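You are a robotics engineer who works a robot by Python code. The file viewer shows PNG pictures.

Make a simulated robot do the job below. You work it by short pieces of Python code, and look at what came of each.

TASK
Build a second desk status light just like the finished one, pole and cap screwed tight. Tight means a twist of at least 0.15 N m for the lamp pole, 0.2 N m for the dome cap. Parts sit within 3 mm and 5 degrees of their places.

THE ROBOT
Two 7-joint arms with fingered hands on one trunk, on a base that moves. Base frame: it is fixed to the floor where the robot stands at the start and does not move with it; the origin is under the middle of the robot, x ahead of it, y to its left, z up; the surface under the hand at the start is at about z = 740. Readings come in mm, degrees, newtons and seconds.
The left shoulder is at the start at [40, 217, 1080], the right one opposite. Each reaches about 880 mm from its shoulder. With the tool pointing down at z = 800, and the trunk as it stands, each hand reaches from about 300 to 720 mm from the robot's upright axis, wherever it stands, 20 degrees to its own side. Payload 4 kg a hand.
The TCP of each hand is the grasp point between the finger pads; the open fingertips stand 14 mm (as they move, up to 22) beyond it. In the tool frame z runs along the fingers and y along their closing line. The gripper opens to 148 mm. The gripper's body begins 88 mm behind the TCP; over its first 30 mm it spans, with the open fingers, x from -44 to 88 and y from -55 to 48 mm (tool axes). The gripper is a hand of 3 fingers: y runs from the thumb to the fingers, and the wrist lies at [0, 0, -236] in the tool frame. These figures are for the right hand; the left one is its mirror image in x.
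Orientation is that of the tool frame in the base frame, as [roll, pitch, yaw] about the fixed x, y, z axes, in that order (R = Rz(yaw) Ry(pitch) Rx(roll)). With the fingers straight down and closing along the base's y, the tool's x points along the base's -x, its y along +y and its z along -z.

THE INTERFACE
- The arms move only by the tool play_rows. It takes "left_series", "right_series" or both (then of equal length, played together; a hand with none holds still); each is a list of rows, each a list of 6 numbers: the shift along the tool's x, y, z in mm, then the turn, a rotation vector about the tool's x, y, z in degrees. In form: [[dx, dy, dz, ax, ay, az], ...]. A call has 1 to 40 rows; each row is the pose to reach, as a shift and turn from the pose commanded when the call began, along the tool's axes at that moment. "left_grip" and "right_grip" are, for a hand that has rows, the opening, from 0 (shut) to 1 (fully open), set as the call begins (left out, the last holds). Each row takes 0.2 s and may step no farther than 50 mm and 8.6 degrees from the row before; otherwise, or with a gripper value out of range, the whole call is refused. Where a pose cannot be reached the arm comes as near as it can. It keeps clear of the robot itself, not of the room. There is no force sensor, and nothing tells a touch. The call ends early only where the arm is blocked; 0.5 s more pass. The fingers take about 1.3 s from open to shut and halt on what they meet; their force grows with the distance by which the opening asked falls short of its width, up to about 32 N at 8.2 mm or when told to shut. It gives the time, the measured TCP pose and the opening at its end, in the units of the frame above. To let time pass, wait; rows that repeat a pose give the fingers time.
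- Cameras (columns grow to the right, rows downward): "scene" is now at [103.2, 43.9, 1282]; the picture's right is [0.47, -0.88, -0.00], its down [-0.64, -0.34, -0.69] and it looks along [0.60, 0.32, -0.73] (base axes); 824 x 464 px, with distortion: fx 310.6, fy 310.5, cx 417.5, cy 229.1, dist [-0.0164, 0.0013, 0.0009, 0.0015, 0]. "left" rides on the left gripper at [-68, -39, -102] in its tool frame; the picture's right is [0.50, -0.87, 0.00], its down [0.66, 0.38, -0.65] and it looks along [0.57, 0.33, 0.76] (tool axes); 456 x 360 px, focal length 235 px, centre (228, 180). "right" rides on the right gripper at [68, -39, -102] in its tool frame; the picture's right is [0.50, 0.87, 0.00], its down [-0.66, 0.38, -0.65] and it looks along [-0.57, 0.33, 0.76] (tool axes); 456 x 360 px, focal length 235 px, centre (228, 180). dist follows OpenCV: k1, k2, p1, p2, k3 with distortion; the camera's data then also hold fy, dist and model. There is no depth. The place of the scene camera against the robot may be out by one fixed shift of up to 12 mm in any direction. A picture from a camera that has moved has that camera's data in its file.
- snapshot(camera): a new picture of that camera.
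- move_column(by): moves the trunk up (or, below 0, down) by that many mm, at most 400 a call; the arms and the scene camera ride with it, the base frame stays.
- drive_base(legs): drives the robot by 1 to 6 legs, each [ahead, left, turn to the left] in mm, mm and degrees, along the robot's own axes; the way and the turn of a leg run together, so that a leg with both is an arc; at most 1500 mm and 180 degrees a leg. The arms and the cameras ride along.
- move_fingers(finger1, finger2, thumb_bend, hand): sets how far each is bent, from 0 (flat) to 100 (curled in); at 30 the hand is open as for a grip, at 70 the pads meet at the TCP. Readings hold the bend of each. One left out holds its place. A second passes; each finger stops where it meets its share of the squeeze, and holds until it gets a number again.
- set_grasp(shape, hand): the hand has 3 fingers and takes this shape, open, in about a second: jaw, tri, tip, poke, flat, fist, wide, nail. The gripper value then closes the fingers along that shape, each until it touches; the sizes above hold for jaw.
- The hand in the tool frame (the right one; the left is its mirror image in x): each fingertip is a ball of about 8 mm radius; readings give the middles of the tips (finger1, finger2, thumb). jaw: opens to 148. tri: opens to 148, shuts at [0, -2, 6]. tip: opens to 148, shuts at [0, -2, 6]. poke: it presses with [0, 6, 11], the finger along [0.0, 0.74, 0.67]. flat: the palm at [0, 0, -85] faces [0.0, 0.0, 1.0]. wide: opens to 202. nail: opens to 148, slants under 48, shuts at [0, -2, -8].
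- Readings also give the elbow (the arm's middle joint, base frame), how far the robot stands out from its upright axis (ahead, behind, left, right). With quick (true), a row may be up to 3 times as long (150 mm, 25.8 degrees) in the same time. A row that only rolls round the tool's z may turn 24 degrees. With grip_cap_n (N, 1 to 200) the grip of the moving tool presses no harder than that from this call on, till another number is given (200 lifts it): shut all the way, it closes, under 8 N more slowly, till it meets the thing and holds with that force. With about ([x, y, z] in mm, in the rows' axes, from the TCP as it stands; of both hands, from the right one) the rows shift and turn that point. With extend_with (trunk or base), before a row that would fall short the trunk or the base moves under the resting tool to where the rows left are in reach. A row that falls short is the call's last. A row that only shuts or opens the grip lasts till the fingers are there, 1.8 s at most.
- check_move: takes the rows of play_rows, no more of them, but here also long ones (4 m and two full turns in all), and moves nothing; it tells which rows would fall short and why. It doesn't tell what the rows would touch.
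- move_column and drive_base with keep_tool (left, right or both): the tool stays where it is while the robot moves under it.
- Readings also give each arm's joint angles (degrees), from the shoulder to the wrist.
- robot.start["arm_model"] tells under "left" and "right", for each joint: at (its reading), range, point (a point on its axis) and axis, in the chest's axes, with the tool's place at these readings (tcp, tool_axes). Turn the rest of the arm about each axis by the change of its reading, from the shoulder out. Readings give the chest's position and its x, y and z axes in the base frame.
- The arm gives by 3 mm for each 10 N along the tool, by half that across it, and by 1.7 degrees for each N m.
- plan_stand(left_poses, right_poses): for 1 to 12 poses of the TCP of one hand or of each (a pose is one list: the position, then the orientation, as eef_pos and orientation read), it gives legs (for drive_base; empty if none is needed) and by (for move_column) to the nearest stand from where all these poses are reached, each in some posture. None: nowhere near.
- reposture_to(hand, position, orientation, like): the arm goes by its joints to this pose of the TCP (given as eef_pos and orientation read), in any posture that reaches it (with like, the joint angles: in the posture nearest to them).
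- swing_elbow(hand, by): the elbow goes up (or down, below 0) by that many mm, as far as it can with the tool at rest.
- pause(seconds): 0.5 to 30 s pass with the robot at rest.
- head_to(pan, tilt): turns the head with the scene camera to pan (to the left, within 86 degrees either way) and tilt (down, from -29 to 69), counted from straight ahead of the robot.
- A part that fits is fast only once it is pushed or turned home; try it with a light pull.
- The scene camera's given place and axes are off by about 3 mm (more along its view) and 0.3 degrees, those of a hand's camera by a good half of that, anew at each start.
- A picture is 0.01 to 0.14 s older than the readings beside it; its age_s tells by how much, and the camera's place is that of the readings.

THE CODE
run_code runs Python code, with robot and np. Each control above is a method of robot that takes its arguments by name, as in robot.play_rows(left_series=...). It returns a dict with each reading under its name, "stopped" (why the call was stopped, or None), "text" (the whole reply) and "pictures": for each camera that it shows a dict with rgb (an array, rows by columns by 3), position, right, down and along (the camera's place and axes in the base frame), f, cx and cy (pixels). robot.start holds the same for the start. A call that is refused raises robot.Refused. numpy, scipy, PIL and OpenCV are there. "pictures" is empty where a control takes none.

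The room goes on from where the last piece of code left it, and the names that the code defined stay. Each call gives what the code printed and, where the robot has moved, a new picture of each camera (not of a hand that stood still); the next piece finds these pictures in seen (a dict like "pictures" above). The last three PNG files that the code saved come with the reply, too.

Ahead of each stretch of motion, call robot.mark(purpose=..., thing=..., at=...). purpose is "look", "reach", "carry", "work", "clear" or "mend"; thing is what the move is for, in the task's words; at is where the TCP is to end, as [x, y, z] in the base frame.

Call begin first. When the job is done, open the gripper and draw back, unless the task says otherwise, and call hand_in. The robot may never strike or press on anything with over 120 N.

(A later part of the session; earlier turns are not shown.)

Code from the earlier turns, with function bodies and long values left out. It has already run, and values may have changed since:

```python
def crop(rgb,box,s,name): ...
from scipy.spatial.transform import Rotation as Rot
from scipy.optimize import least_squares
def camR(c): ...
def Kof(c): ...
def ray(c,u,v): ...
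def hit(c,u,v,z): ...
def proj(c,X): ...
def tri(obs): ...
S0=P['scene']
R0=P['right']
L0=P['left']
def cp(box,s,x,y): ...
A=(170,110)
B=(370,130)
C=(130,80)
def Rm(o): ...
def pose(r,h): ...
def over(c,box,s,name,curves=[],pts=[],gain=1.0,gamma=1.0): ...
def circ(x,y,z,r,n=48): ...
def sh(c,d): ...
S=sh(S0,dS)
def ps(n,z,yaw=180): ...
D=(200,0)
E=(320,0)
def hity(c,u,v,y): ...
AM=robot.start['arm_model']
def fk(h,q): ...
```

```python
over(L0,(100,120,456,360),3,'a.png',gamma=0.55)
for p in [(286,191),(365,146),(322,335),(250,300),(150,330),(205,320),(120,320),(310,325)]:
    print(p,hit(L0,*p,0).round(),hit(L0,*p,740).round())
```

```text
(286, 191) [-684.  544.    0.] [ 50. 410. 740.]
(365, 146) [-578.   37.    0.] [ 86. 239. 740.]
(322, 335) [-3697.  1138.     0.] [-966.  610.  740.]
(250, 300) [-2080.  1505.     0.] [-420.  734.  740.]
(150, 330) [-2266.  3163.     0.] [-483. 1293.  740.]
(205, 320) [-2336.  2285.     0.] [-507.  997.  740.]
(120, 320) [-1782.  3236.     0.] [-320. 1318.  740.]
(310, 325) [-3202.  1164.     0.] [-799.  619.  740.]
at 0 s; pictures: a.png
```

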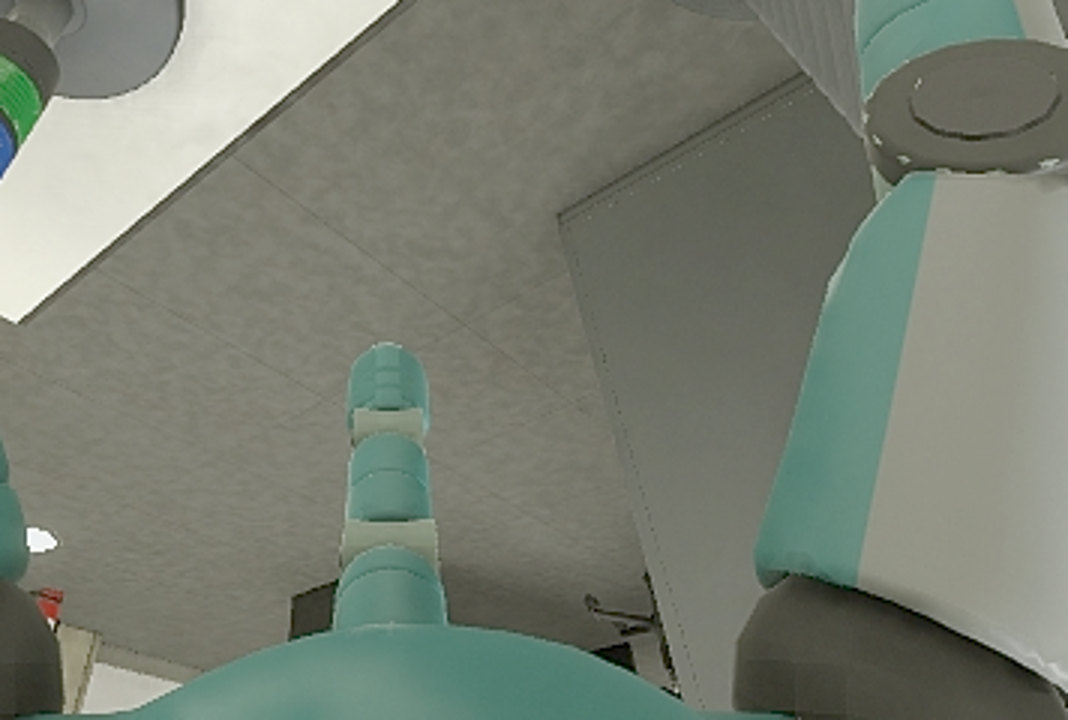

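```python
def st(r):
    for k in ('stopped','time','left_eef_pos','left_orientation','left_grip_width','left_joint angles','left_elbow','right_eef_pos','right_orientation','right_grip_width','right_joint angles','right_elbow','robot x, y, heading','chest position'): print(k,r.get(k),end='; ')
    print()
robot.mark(purpose='reach',thing='lamp pole',at=[574,588,1090])
r=robot.move_column(by=100); st(r)
r=robot.drive_base(legs=[[70,205,37]]); st(r)
x,y,hd=r['robot x, y, heading']
U=np.array([0.978,0.209]);V=np.array([-0.209,0.978])
tgt=125*U+240*V
d=Rm([0,0,hd])[:2,:2].T@(tgt-[x,y]); print(d)
if np.linalg.norm(d)<160:
    r=robot.drive_base(legs=[[float(d[0]),float(d[1]),0]]); st(r)
r=robot.head_to(pan=-10,tilt=45); print(r['text'])
```

```text
stopped None; time 1.9; left_eef_pos [357.5, 380.9, 1114.6]; left_orientation [-180.0, -0.3, 180.0]; left_grip_width 147.7; left_joint angles [110.2, 71.9, -78.8, 117.2, -130.9, 149.9, -101.3]; left_elbow [169.4, 554.2, 1229.8]; right_eef_pos [452.6, 12.2, 1090.2]; right_orientation [-179.9, -0.2, 179.9]; right_grip_width 148.1; right_joint angles [106.9, 11.3, -85.3, 92.9, -113.6, 119.6, 132.8]; right_elbow [384.5, -257.1, 1285.4]; robot x, y, heading [0.6, -0.7, -0.1]; chest position [6.2, 1.3, 1176.7]; 
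stopped None; time 4.2; left_eef_pos [59.5, 728.0, 1116.4]; left_orientation [179.9, -0.1, -143.1]; left_grip_width 147.7; left_joint angles [110.4, 71.6, -78.7, 117.3, -130.9, 150.0, -101.2]; left_elbow [-192.2, 757.0, 1232.3]; right_eef_pos [358.2, 491.0, 1091.1]; right_orientation [179.7, -0.2, -143.0]; right_grip_width 148.1; right_joint angles [107.0, 11.6, -85.2, 93.0, -113.5, 119.6, 132.7]; right_elbow [468.3, 236.6, 1285.6]; robot x, y, heading [1.7, 212.0, 37.0]; chest position [6.5, 212.4, 1178.0]; 
[85.61 -3.35]
stopped stopped in leg 1: the robot was blocked (the scanner: something stands in the base's way); the commanded pose is now the measured one; time 7.8; left_eef_pos [98.3, 757.8, 1114.2]; left_orientation [-179.9, -0.1, -142.9]; left_grip_width 147.7; left_joint angles [110.3, 71.8, -78.8, 117.3, -130.9, 149.9, -101.2]; left_elbow [-158.2, 784.7, 1231.5]; right_eef_pos [396.5, 521.3, 1090.4]; right_orientation [-180.0, -0.2, -143.2]; right_grip_width 148.1; right_joint angles [107.1, 11.4, -85.3, 92.9, -113.5, 119.7, 132.7]; right_elbow [507.6, 263.9, 1287.2]; robot x, y, heading [48.1, 238.8, 37.1]; chest position [44.1, 243.9, 1175.9]; 
time: 9.3
left_eef_pos: [98.3, 757.9, 1114.1]
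left_orientation: [-179.9, -0.1, -142.9]
left_grip_width: 147.7
left_shape: jaw
left_bend: [30.0, 30.0, 30.0]
left_fingertips: [[-71.2, 40.8, 5.7], [71.0, 40.3, 5.5], [-0.6, -82.8, 5.8]]
left_joint angles: [110.3, 71.8, -78.8, 117.2, -130.9, 149.9, -101.3]
left_elbow: [-158.2, 784.7, 1231.5]
right_eef_pos: [396.6, 521.4, 1090.4]
right_orientation: [-180.0, -0.2, -143.2]
right_grip_width: 148.1
right_shape: jaw
right_bend: [30.0, 30.0, 30.0]
right_fingertips: [[71.1, 41.5, 5.9], [-70.5, 41.5, 6.4], [-0.3, -82.2, 6.4]]
right_joint angles: [107.1, 11.4, -85.3, 92.9, -113.5, 119.7, 132.7]
right_elbow: [507.6, 263.9, 1287.2]
trunk travel left (down, up): [-348.0, 157.0]
robot x, y, heading: [48.1, 238.8, 37.1]
stands out: [535.0, 276.0, 627.0, 315.0]
chest position: [44.1, 243.9, 1175.9]
chest axes: [[0.7987, 0.6017, -0.0041], [-0.6017, 0.7987, -0.0018], [0.0022, 0.0039, 1.0]]
head pan, tilt: [-10.1, 45.1]
at 9 s; pictures: scene, right, left
```

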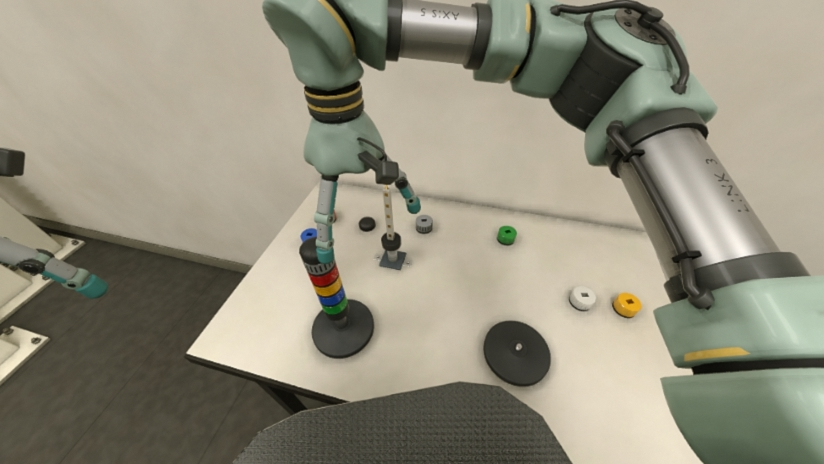

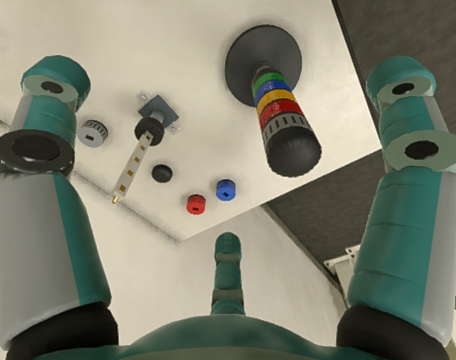

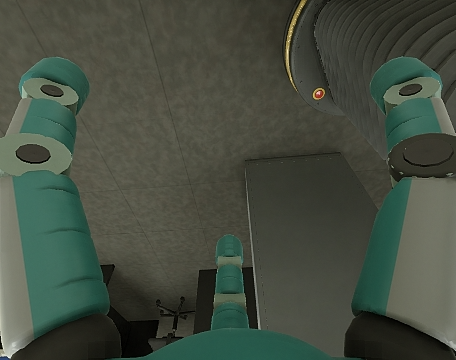

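```python
S1=seen['scene'];R1=seen['right'];L1=seen['left']; r1=r
over(R1,(70,80,200,220),8,'a.png')
over(S1,(290,170,450,280),7,'b.png')
over(R1,(170,10,340,230),5,'c.png',gamma=0.8)
print(S1['position'],R1['position'])
```

```text
[ 141.4  297.1 1381.6] [ 366.3  448.5 1194.2]
at 9 s; pictures: a.png, b.png, c.png
```

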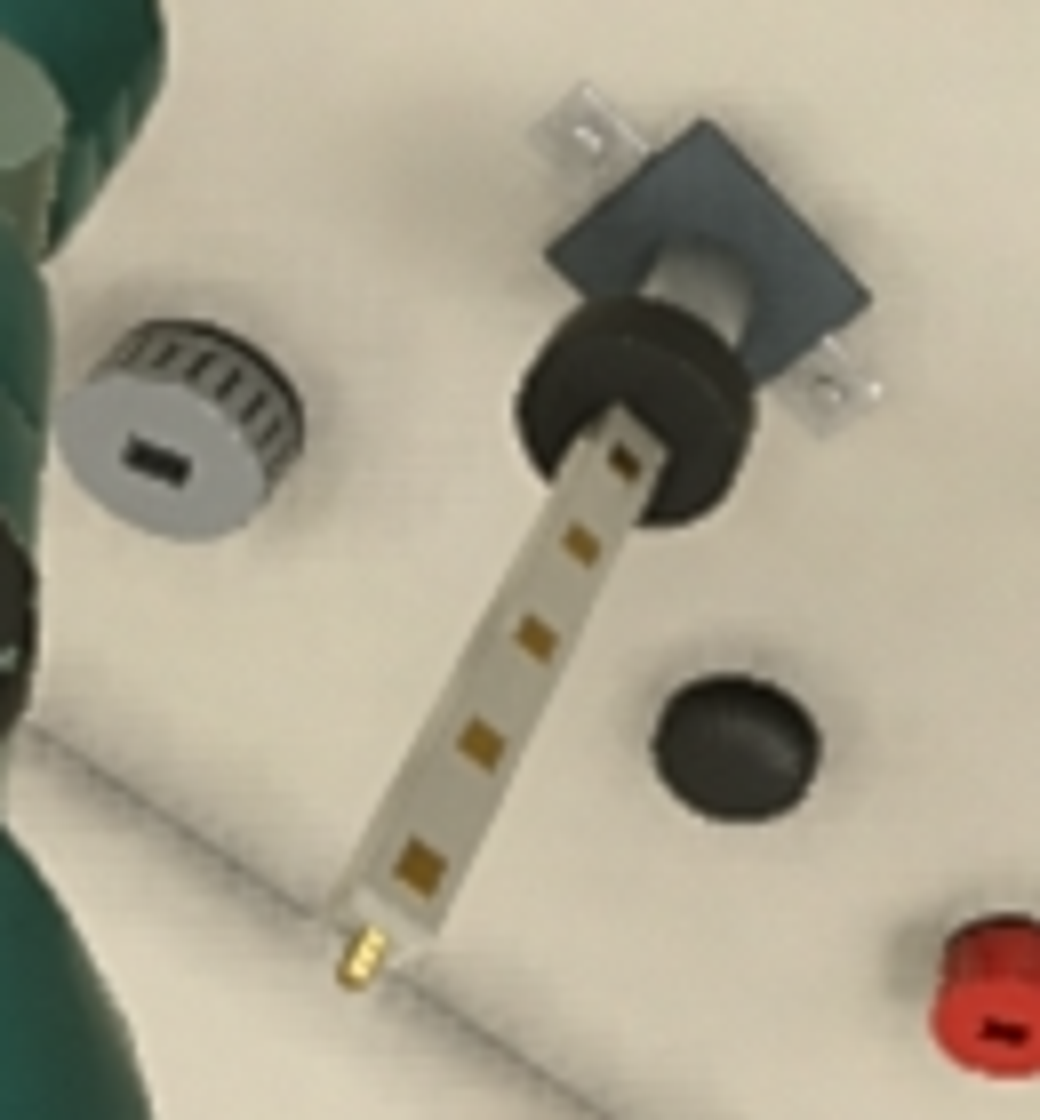

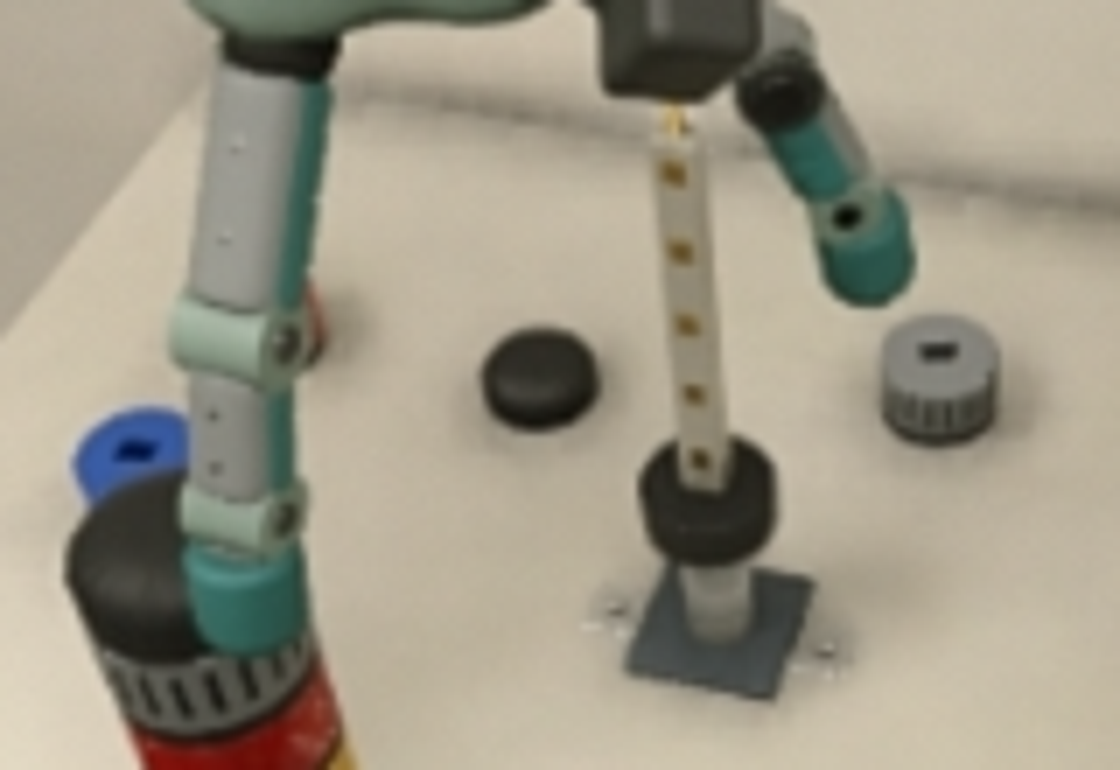

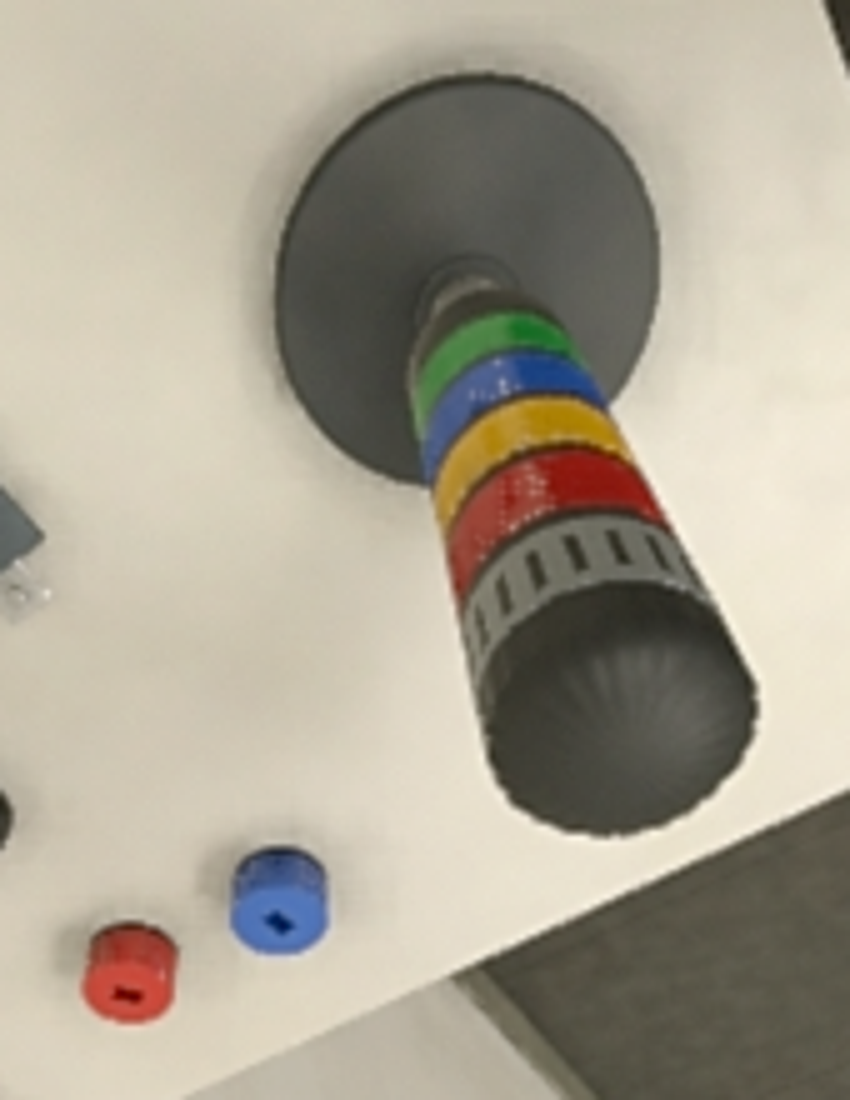

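```python
over(S1,(470,210,660,400),6,'a.png')
over(R1,(100,160,145,215),20,'b.png')
over(R0,(285,90,385,180),10,'c.png',gamma=0.7)
```

```text
at 9 s; pictures: a.png, b.png, c.png
```

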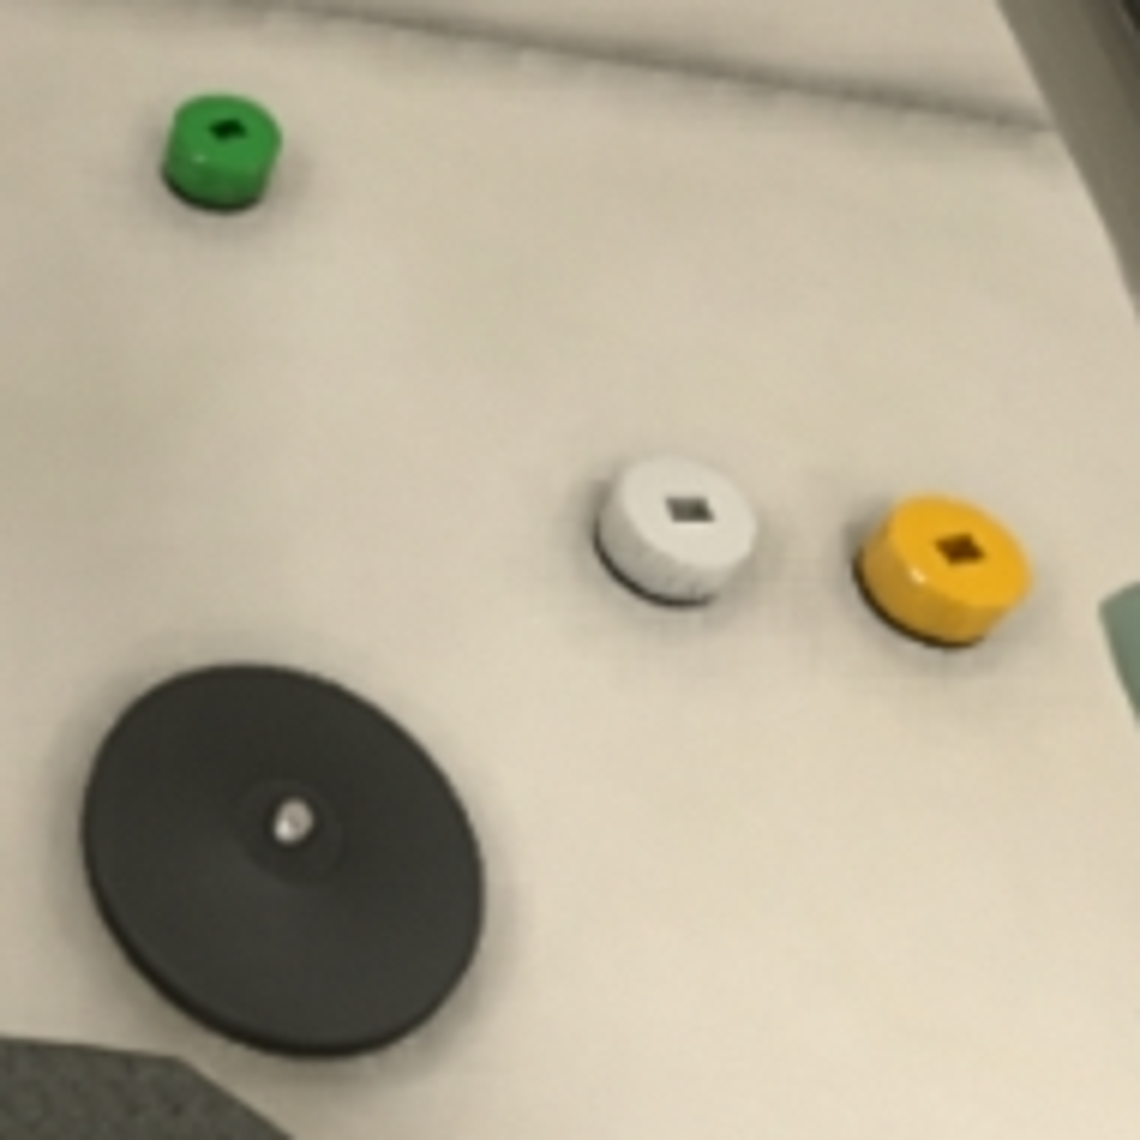

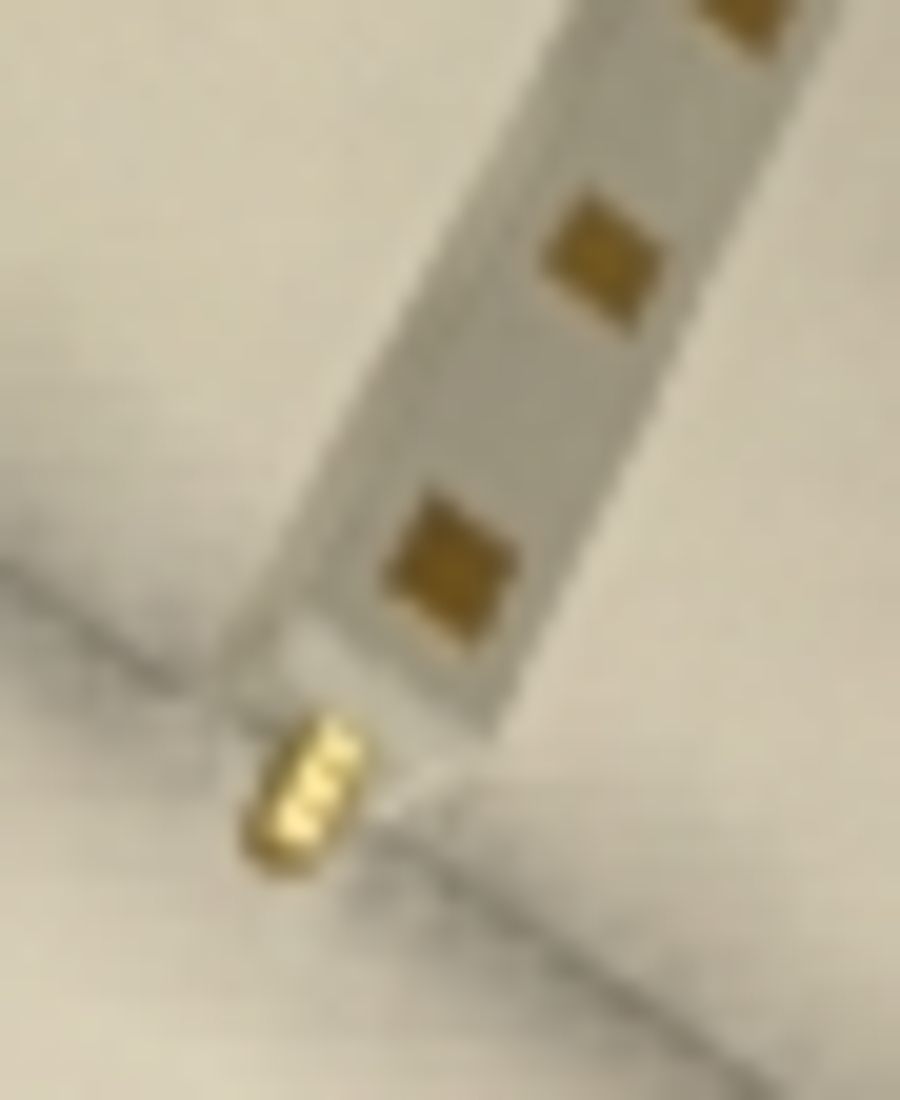

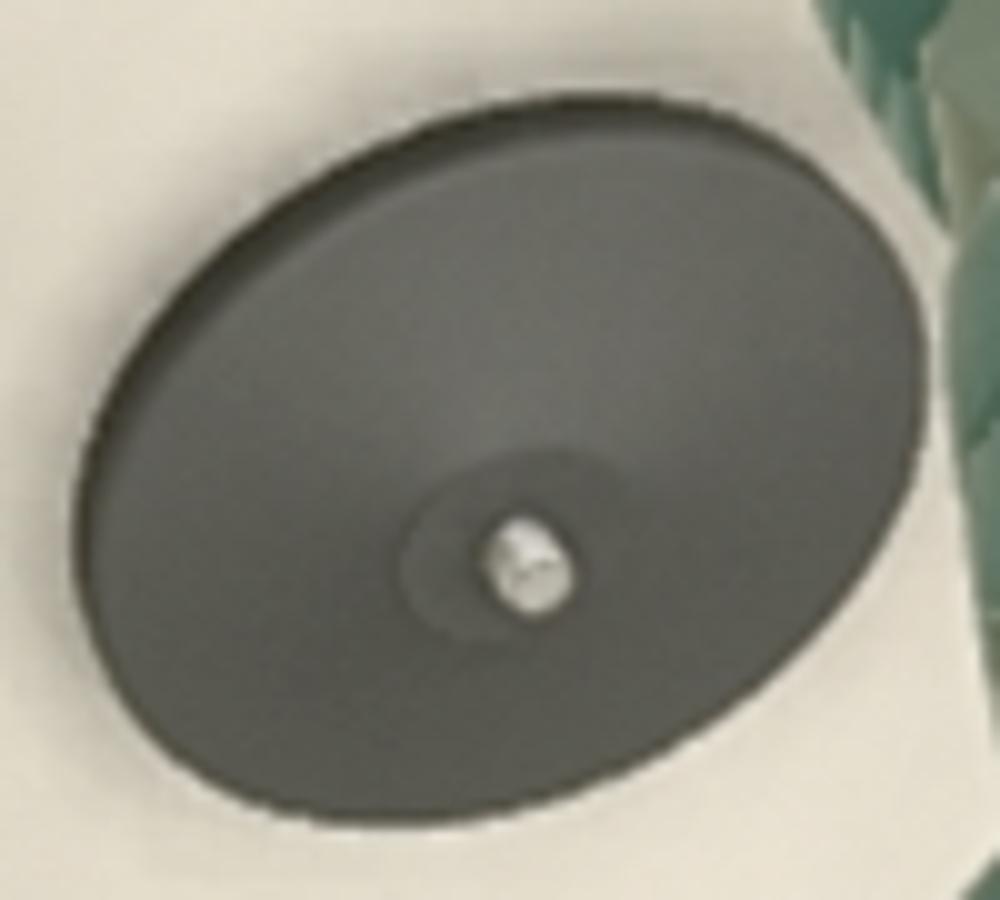

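```python
IM={'S0':('scene',S0,0.),'S1':('scene',S1,37.1),'R0':('right',R0,0),'R1':('right',R1,0)}
OB=[]
def add(im,box,s,**kw):
    for k,v in kw.items(): OB.append((im,k,*cp(box,s,v[0],v[1]),v[2] if len(v)>2 else 0.4))
add('S0',A,5,grey=(950,217),red=(493,182),blue=(391,269),pnl=(700,407,.7),pnr=(801,424,.7),c1=(729,241))
add('S0',B,5,white=(633,414),green=(340,164),yellow=(850,445,.8),stud=(256,609))
add('R0',C,4,white=(373,465),green=(576,705),yellow=(167,429))
add('R0',(285,90),10,stud=(530,566))
add('S1',(290,170),7,grey=(938,351),blue=(136,451),c1=(700,459),c2=(694,393),c3=(687,324),c4=(681,251),c5=(673,174),pnl=(625,669,.7),pnr=(775,700,.7),pfr=(818,579,.7),pstud=(677,118,1.))
add('S1',(470,210),6,green=(227,129),white=(690,510),yellow=(959,549),stud=(293,820))
add('R1',(70,80),8,grey=(157,462),c1=(624,460),c2=(581,545),c3=(536,638),pnl=(872,297,.7),pnr=(706,118,.7),pfr=(545,255,.7))
add('R1',(100,160),20,c4=(603,262),c5=(451,568),pstud=(306,795))
add('R1',(170,10),5,red=(128,993),blue=(279,922))
def cor(c,e,shift=None):
    c=dict(c); R=camR(c).T
    c['position']=np.array(c['position'])+R@e[:3]+(0 if shift is None else shift)
    R=R@Rot.from_rotvec(np.radians(e[3:6])).as_matrix()
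    c['right'],c['down'],c['along']=R[:,0],R[:,1],R[:,2]; return c
CE={'scene':np.zeros(6),'right':np.zeros(6),'left':np.zeros(6)}; SH=np.zeros(3)
def cam(c,name,hd=0.):
    return cor(c,CE[name],Rm([0,0,hd])@SH if name=='scene' else None)
def BA(extra=None,verbose=True):
    global SH,PT,CAM
    names=sorted({o[1] for o in OB}); ims=sorted(IM)
    X0=[]
    for n in names:
        o=[(IM[i][1],u,v) for i,k,u,v,s in OB if k==n]
        X0.append(tri(o)[0] if len(o)>1 else hit(*o[0],770))
    def unpack(x):
        ce=dict(scene=x[0:6],right=x[6:12],left=x[12:18]); sh_=x[18:21]
        pe=x[21:21+6*len(ims)].reshape(-1,6); X=x[21+6*len(ims):].reshape(-1,3)
        cams={}
        for i,e in zip(ims,pe):
            nm,c,hd=IM[i]; cams[i]=cor(c,ce[nm]+e,Rm([0,0,hd])@sh_ if nm=='scene' else None)
        return ce,sh_,pe,dict(zip(names,X)),cams
    def res(x):
        ce,sh_,pe,X,cams=unpack(x)
        r=[((proj(cams[i],X[k])[0]-[u,v])/s) for i,k,u,v,s in OB]
        r+=[ce['scene']/[2,2,3,.25,.25,.25],ce['right']/[1.2,1.2,1.5,.15,.15,.15],ce['left']/[1.2,1.2,1.5,.15,.15,.15],sh_/6,(pe/[.5,.5,.5,.08,.08,.08]).ravel()]
        zs=np.array([X[k][2] for k in('grey','red','blue','white','green','yellow')]); r.append((zs-zs.mean())/0.3)
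        if extra: r.append(np.array(extra(X,cams,ce)).ravel())
        return np.concatenate(r)
    s=least_squares(res,np.r_[np.zeros(21+6*len(ims)),np.ravel(X0)],loss='soft_l1',f_scale=2)
    ce,SH,pe,PT,CAM=unpack(s.x); CE.update(ce)
    if verbose:
        print(ce,SH); print({k:v.round(1).tolist() for k,v in PT.items()})
        print('big res',[(o[0],o[1],s.fun[2*j:2*j+2].round(1).tolist()) for j,o in enumerate(OB) if np.abs(s.fun[2*j:2*j+2]).max()>1.5])
def ex(X,cams,ce):
    c=np.array([X['c%d'%i] for i in range(1,6)])
    return np.r_[((c[:,:2]-c[:,:2].mean(0))/0.6).ravel(),np.diff(c[:,2],2)/0.1]
BA(ex)
```

```text
{'scene': array([ 0.95,  0.11, -2.34, -0.14,  0.15,  0.35]), 'right': array([ 0.31,  0.17,  0.68, -0.06,  0.  , -0.03]), 'left': array([ 0.,  0.,  0.,  0., -0.,  0.])} [-1.77 -2.55  5.98]
{'blue': [533.5, 823.5, 771.5], 'c1': [576.6, 586.9, 837.3], 'c2': [577.0, 587.1, 869.5], 'c3': [576.8, 587.2, 901.8], 'c4': [576.9, 587.1, 934.0], 'c5': [576.7, 587.0, 966.2], 'green': [788.7, 337.9, 771.5], 'grey': [725.5, 565.3, 771.5], 'pfr': [615.5, 565.5, 742.6], 'pnl': [544.3, 608.2, 743.4], 'pnr': [559.3, 552.9, 740.0], 'pstud': [607.0, 604.6, 959.6], 'red': [628.0, 839.9, 771.5], 'stud': [476.2, 230.8, 770.6], 'white': [666.4, 123.8, 771.5], 'yellow': [693.8, 29.0, 771.5]}
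big res []
at 9 s; pictures: none, as the robot has not moved
```

```python
OB=[o for o in OB if o[1]!='pstud']; BA(ex,False)
def rect(x,y,z,w,d,yaw):  # yaw = direction of the broad face's normal
    n=np.array([np.cos(np.radians(yaw)),np.sin(np.radians(yaw))]);t=np.array([-n[1],n[0]])
    return np.array([[*(np.array([x,y])+a*t*w/2+b*n*d/2),z] for a,b in[(1,1),(1,-1),(-1,-1),(-1,1),(1,1)]])
def polem(x,y,z0,yaw,w=14,d=9,L=158):
    a=rect(x,y,z0,w,d,yaw);b=rect(x,y,z0+L,w,d,yaw)
    return [a,b]+[np.array([a[i],b[i]]) for i in range(4)]+[circ(x,y,z0,25),circ(x,y,z0-22,25),circ(x,y,z0+L+16,2.5),circ(x,y,z0-79,11)]
c=CAM['R1']
print([hit(c,*cp((100,160),20,*p),978).round(1) for p in[(305,595),(495,745),(220,690)]])
print([hit(c,*cp((70,80),8,*p),821).round(1) for p in[(617,403),(666,455),(588,428)]])
m=polem(581.2,588.3,821,15)
over(CAM['R1'],(100,85,190,215),9,'a.png',curves=m)
over(CAM['S1'],(360,175,420,275),10,'b.png',curves=m)
bx,by=476.2,230.8
over(CAM['R0'],(285,90,385,180),10,'c.png',gamma=0.7,curves=[circ(bx,by,740,70),circ(bx,by,750,70),circ(bx,by,766,18),circ(bx,by,766,5),circ(bx,by,776,5)])
```

```text
[array([575.9, 578.2, 978. ]), array([573.7, 593.6, 978. ]), array([586.5, 582.7, 978. ])]
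[array([578.6, 580.2, 821. ]), array([576.3, 595.5, 821. ]), array([588.3, 582.8, 821. ])]
at 9 s; pictures: a.png, b.png, c.png
```

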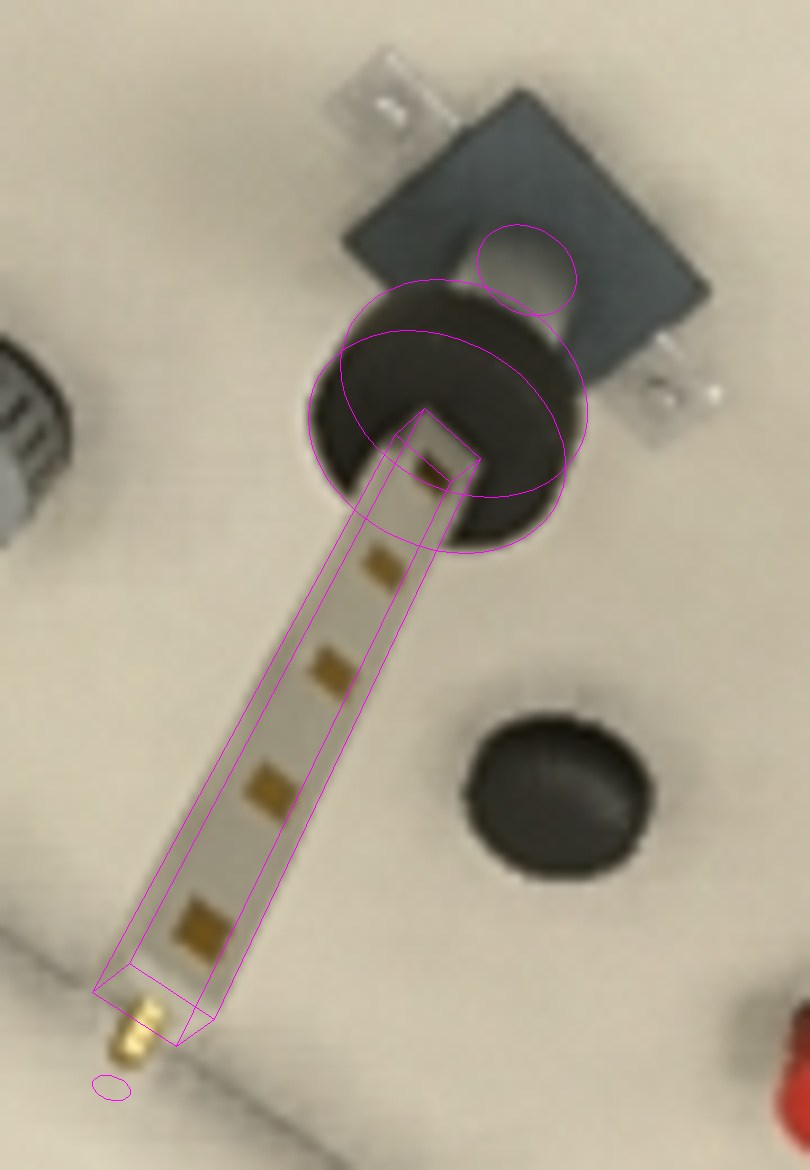

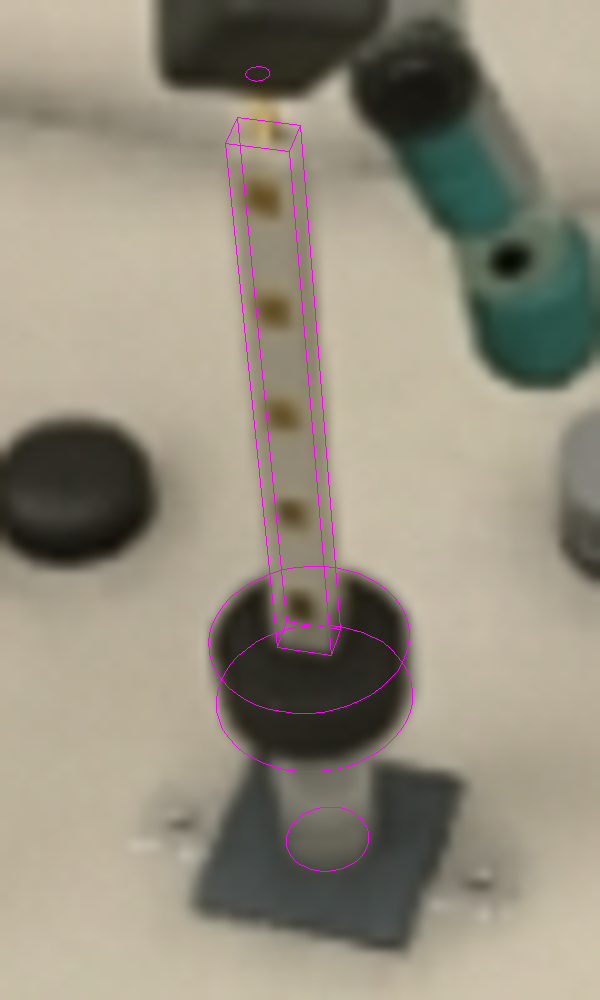

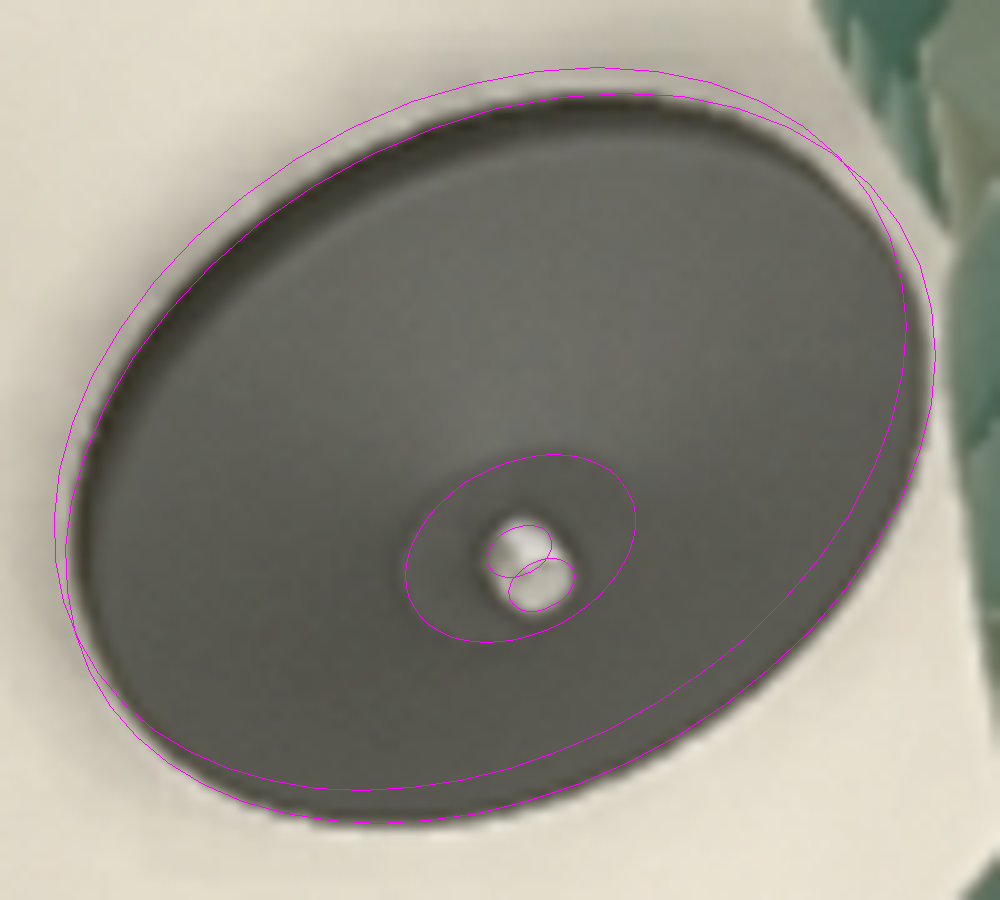

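```python
from scipy.interpolate import CubicSpline, PchipInterpolator
last=r1
def Rt(phi,tilt=0.,tdir=None):
    # tool down, its y axis toward azimuth phi; then wrist leaned by tilt toward azimuth tdir
    a=np.radians(phi); y=np.array([np.cos(a),np.sin(a),0]); z=np.array([0,0,-1.]); R=np.c_[np.cross(y,z),y,z]
    if tilt:
        b=np.radians(phi if tdir is None else tdir); R=Rot.from_rotvec(np.radians(tilt)*np.array([-np.sin(b),np.cos(b),0])).as_matrix()@R
    return R
def decomp(R):
    w=-R[:,2]; ax=np.cross([0,0,1.],w); s=np.linalg.norm(ax); tv=ax/s*np.arctan2(s,w[2]) if s>1e-9 else np.zeros(3)
    y=Rot.from_rotvec(-tv).as_matrix()@R[:,1]
    return np.degrees(np.arctan2(y[1],y[0])),np.degrees(tv[:2])
def wp(p,phi,tilt=0.,tdir=None):
    b=np.radians(phi if tdir is None else tdir); return np.r_[p,phi,-np.sin(b)*tilt,np.cos(b)*tilt]
def w2p(w): return w[:3],Rot.from_rotvec(np.radians([w[4],w[5],0])).as_matrix()@Rt(w[3])
PHI={'left':127.,'right':127.}
def cur(h,r=None):
    p,R=pose(r or last,h); phi,tv=decomp(R); phi+=360*np.round((PHI[h]-phi)/360); return np.r_[p,phi,tv]
def dense(h,wps,vs=38.,va=7.5):
    W=np.array([cur(h)]+list(wps))
    seg=np.maximum(np.linalg.norm(np.diff(W[:,:3],axis=0),axis=1)/vs,np.linalg.norm(np.diff(W[:,3:],axis=0),axis=1)/va)+1e-6
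    t=np.r_[0,np.cumsum(seg)]; f=PchipInterpolator(t,W); D=f(np.linspace(0,t[-1],600))
    s=np.r_[0,np.cumsum(np.maximum(np.linalg.norm(np.diff(D[:,:3],axis=0),axis=1)/vs,np.linalg.norm(np.diff(D[:,3:],axis=0),axis=1)/va)+1e-9)]
    return D,s
def sample(D,s,n):
    k=np.arange(n)+0.5; v=np.minimum(1,np.minimum((k+0.5)/2.5,(n-k)/3.)); u=np.cumsum(v)/v.sum()
    return np.array([np.interp(u*s[-1],s,D[:,j]) for j in range(6)]).T
def torows(h,W):
    p0,R0_=pose(last,h); rows=[]
    for w in W:
        p,R=w2p(w); rows.append([float(x) for x in np.r_[R0_.T@(p-p0),np.degrees(Rot.from_matrix(R0_.T@R).as_rotvec())]])
    return rows
def plan(left=None,right=None,vs=38.,va=7.5,nmin=1):
    d={h:dense(h,w,vs,va) for h,w in(('left',left),('right',right)) if w is not None}
    n=max(nmin,max(int(np.ceil(s[-1]+1.7)) for D,s in d.values()))
    return {h:sample(D,s,n) for h,(D,s) in d.items()}
def chest(r): return np.array(r['chest position']),np.array(r['chest axes']).T
def ikpath(h,W,r=None,ch=None,q=None):
    r=r or last; c,Cx=ch or chest(r); q=np.array(r[h+'_joint angles'] if q is None else q,float); out=[]; lim=np.array(AM[h]['range'])
    for w in W:
        p,R=w2p(w); p=Cx.T@(p-c); R=Cx.T@R
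        def err(q):
            a,b,_=fk(h,q); return np.r_[(a-p)/5,np.degrees(Rot.from_matrix(b@R.T).as_rotvec())]
        q0=q.copy(); s=least_squares(lambda q:np.r_[err(q),0.02*(q-q0)],np.clip(q,lim[:,0]+1e-3,lim[:,1]-1e-3),bounds=(lim[:,0],lim[:,1])); q=s.x
        out.append((q.copy(),fk(h,q)[2]@Cx.T+c,np.linalg.norm(err(q))))
    return out
def segd(a,b,x,y,ztop):
    P_=a+np.linspace(0,1,30)[:,None]*(b-a); return np.sqrt((P_[:,0]-x)**2+(P_[:,1]-y)**2+np.maximum(P_[:,2]-ztop,0)**2).min()
def report(pl,tower=False):
    for h,W in pl.items():
        o=ikpath(h,W); dm=[];dt=[]
        for w,(q,pts,e) in zip(W,o):
            ch=[pts[1],pts[3],pts[5],w[:3]]
            dm.append([segd(ch[i],ch[i+1],360,596,1020) for i in range(3)]); dt.append([segd(ch[i],ch[i+1],476,231,1015) for i in range(2)])
        print(h,len(W),'q',o[-1][0].round(),'elbow',o[-1][1][3].round(),'err',round(max(e for _,_,e in o),2),'to model (upper,fore,hand)',np.min(dm,0).round(),'to tower',np.min(dt,0).round())
    print(robot.check_move(**{h+'_series':torows(h,W) for h,W in pl.items()})['text'])
def go(pl,**kw):
    global last
    r=robot.play_rows(**{h+'_series':torows(h,W) for h,W in pl.items()},**kw); last=r
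    for h,W in pl.items():
        PHI[h]=W[-1][3]; print(h,'at',cur(h).round(1),'err',(cur(h)-W[-1]).round(1),'w',r[h+'_grip_width'],'q',r[h+'_joint angles'],'elbow',r[h+'_elbow'])
    if r['stopped']: print('STOPPED',r['stopped'])
    return r
POLE=np.array([581.8,588.6]); BASE=np.array([476.2,230.8])
def az(a): return np.array([np.cos(np.radians(a)),np.sin(np.radians(a))])
last=robot.pause(seconds=0.5) if False else r1
LP=BASE+50*az(138)
pl=plan(left=[wp([245,500,1040],130,12,138),wp([385,325,890],136,34,138),wp([*LP,815],138,40)],right=[wp([500,560,1085],165),wp([*POLE,1035],192)])
report(pl)
W=pl['left']; 
print([ (np.linalg.norm((w2p(w)[0]-236*w2p(w)[1][:,2])[:2]-[48,239])).round() for w in W])
```

```text
left 20 q [  50.    3.  -84.  109. -164.   79.   -1.] elbow [177. 596. 944.] err 0.02 to model (upper,fore,hand) [183. 151. 152.] to tower [472. 201.]
right 20 q [ 103.   -1. -104.   35. -108.  113.   23.] elbow [ 468.  334. 1250.] err 0.02 to model (upper,fore,hand) [365. 317. 109.] to tower [232. 256.]
every row is in reach
left fingertips at the last pose, as now bent (base frame): [[465.0, 334.0, 786.0], [370.0, 228.0, 785.0], [487.0, 218.0, 864.0]]
right fingertips at the last pose, as now bent (base frame): [[556.0, 509.0, 1031.0], [526.0, 648.0, 1031.0], [661.0, 604.0, 1031.0]]
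[np.float64(509.0), np.float64(485.0), np.float64(457.0), np.float64(430.0), np.float64(406.0), np.float64(383.0), np.float64(363.0), np.float64(346.0), np.float64(331.0), np.float64(319.0), np.float64(311.0), np.float64(305.0), np.float64(300.0), np.float64(297.0), np.float64(296.0), np.float64(296.0), np.float64(298.0), np.float64(302.0), np.float64(305.0), np.float64(306.0)]
at 9 s; pictures: scene
```

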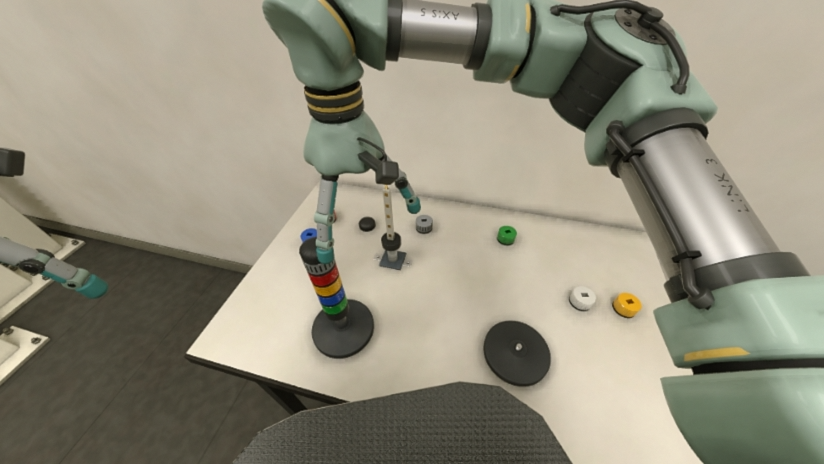

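```python
def handclear(h,W,x,y,ztop,open_=True):
    sx=1 if h=='right' else -1
    pts=[([75*sx,-43,-110],30),([0,0,-110],55),([0,0,-200],50),([0,0,-40],55),([0,0,0],20)]
    if open_: pts+=[([71,41,6],14),([-71,41,6],14),([0,-82,6],14)]
    best=1e9
    for w in W:
        p,R=w2p(w)
        for t,rad in pts:
            q=p+R@np.array(t,float); best=min(best,np.sqrt((q[0]-x)**2+(q[1]-y)**2+max(q[2]-ztop,0)**2)-rad-25)
    return round(best)
pl=plan(left=[wp([215,520,1085],129,8,138),wp([300,420,1000],132,20,138),wp([390,320,885],136,34,138),wp([*LP,810],138,40)],right=[wp([500,560,1090],165),wp([*POLE,1035],192)])
report(pl); print(handclear('left',pl['left'],360,596,1000),handclear('right',pl['right'],360,596,1000))
if handclear('left',pl['left'],360,596,1000)>35:
    robot.mark(purpose='reach',thing='lamp pole (right hand) and base (left hand)',at=[*POLE,1035])
    r=go(pl,left_grip=0,right_grip=0.6)
```

```text
left 21 q [  50.    3.  -85.  108. -164.   78.   -1.] elbow [176. 596. 942.] err 0.02 to model (upper,fore,hand) [184. 150. 168.] to tower [473. 201.]
right 21 q [ 103.   -1. -104.   35. -108.  113.   23.] elbow [ 468.  334. 1250.] err 0.02 to model (upper,fore,hand) [365. 317. 109.] to tower [232. 256.]
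every row is in reach
left fingertips at the last pose, as now bent (base frame): [[465.0, 334.0, 781.0], [370.0, 228.0, 780.0], [487.0, 218.0, 859.0]]
right fingertips at the last pose, as now bent (base frame): [[556.0, 509.0, 1031.0], [526.0, 648.0, 1031.0], [661.0, 604.0, 1031.0]]
55 71
left at [437.8 260.9 810.8 137.8 -26.7 -29.5] err [-1.2 -3.4  0.8 -0.2  0.1  0.2] w 0.1 q [50.9, 2.5, -86.4, 109.4, -164.7, 78.3, 1.1] elbow [180.4, 597.4, 947.4]
right at [ 581.1  586.7 1036.5  191.8   -0.     0.1] err [-0.7 -1.9  1.5 -0.2 -0.   0.1] w 87.5 q [103.8, 0.9, -104.1, 39.8, -107.3, 112.0, 26.3] elbow [474.5, 323.9, 1255.6]
at 15 s; pictures: scene, right, left
```

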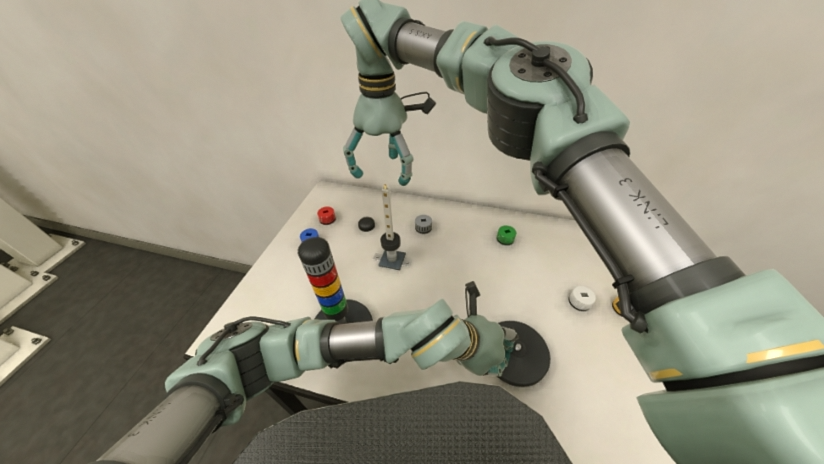

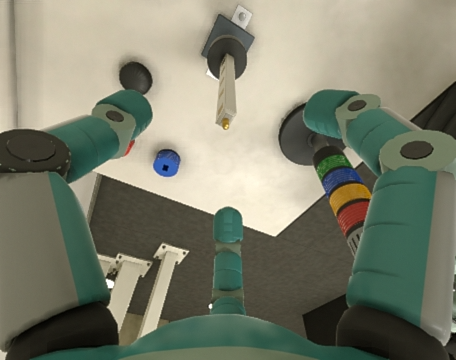

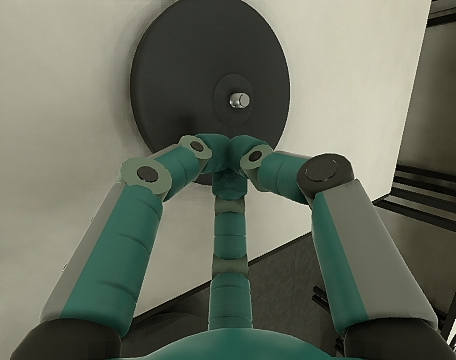

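```python
S2=seen['scene'];R2=seen['right'];L2=seen['left']; r2=last
print(last['robot x, y, heading'],last['chest position'])
m=polem(*POLE,821,12,15.5,10.5,157)
over(cam(R2,'right'),(190,0,270,140),8,'a.png')
over(cam(R2,'right'),(190,0,270,140),8,'b.png',curves=m)
bx,by=BASE
over(L2,(120,0,310,190),6,'c.png',gamma=0.6,curves=[circ(bx,by,740,68),circ(bx,by,752,68),circ(bx,by,765,18),circ(bx,by,765,5),circ(bx,by,776,5)])
```

```text
[48.1, 238.8, 37.1] [47.4, 242.3, 1176.8]
at 15 s; pictures: a.png, b.png, c.png
```

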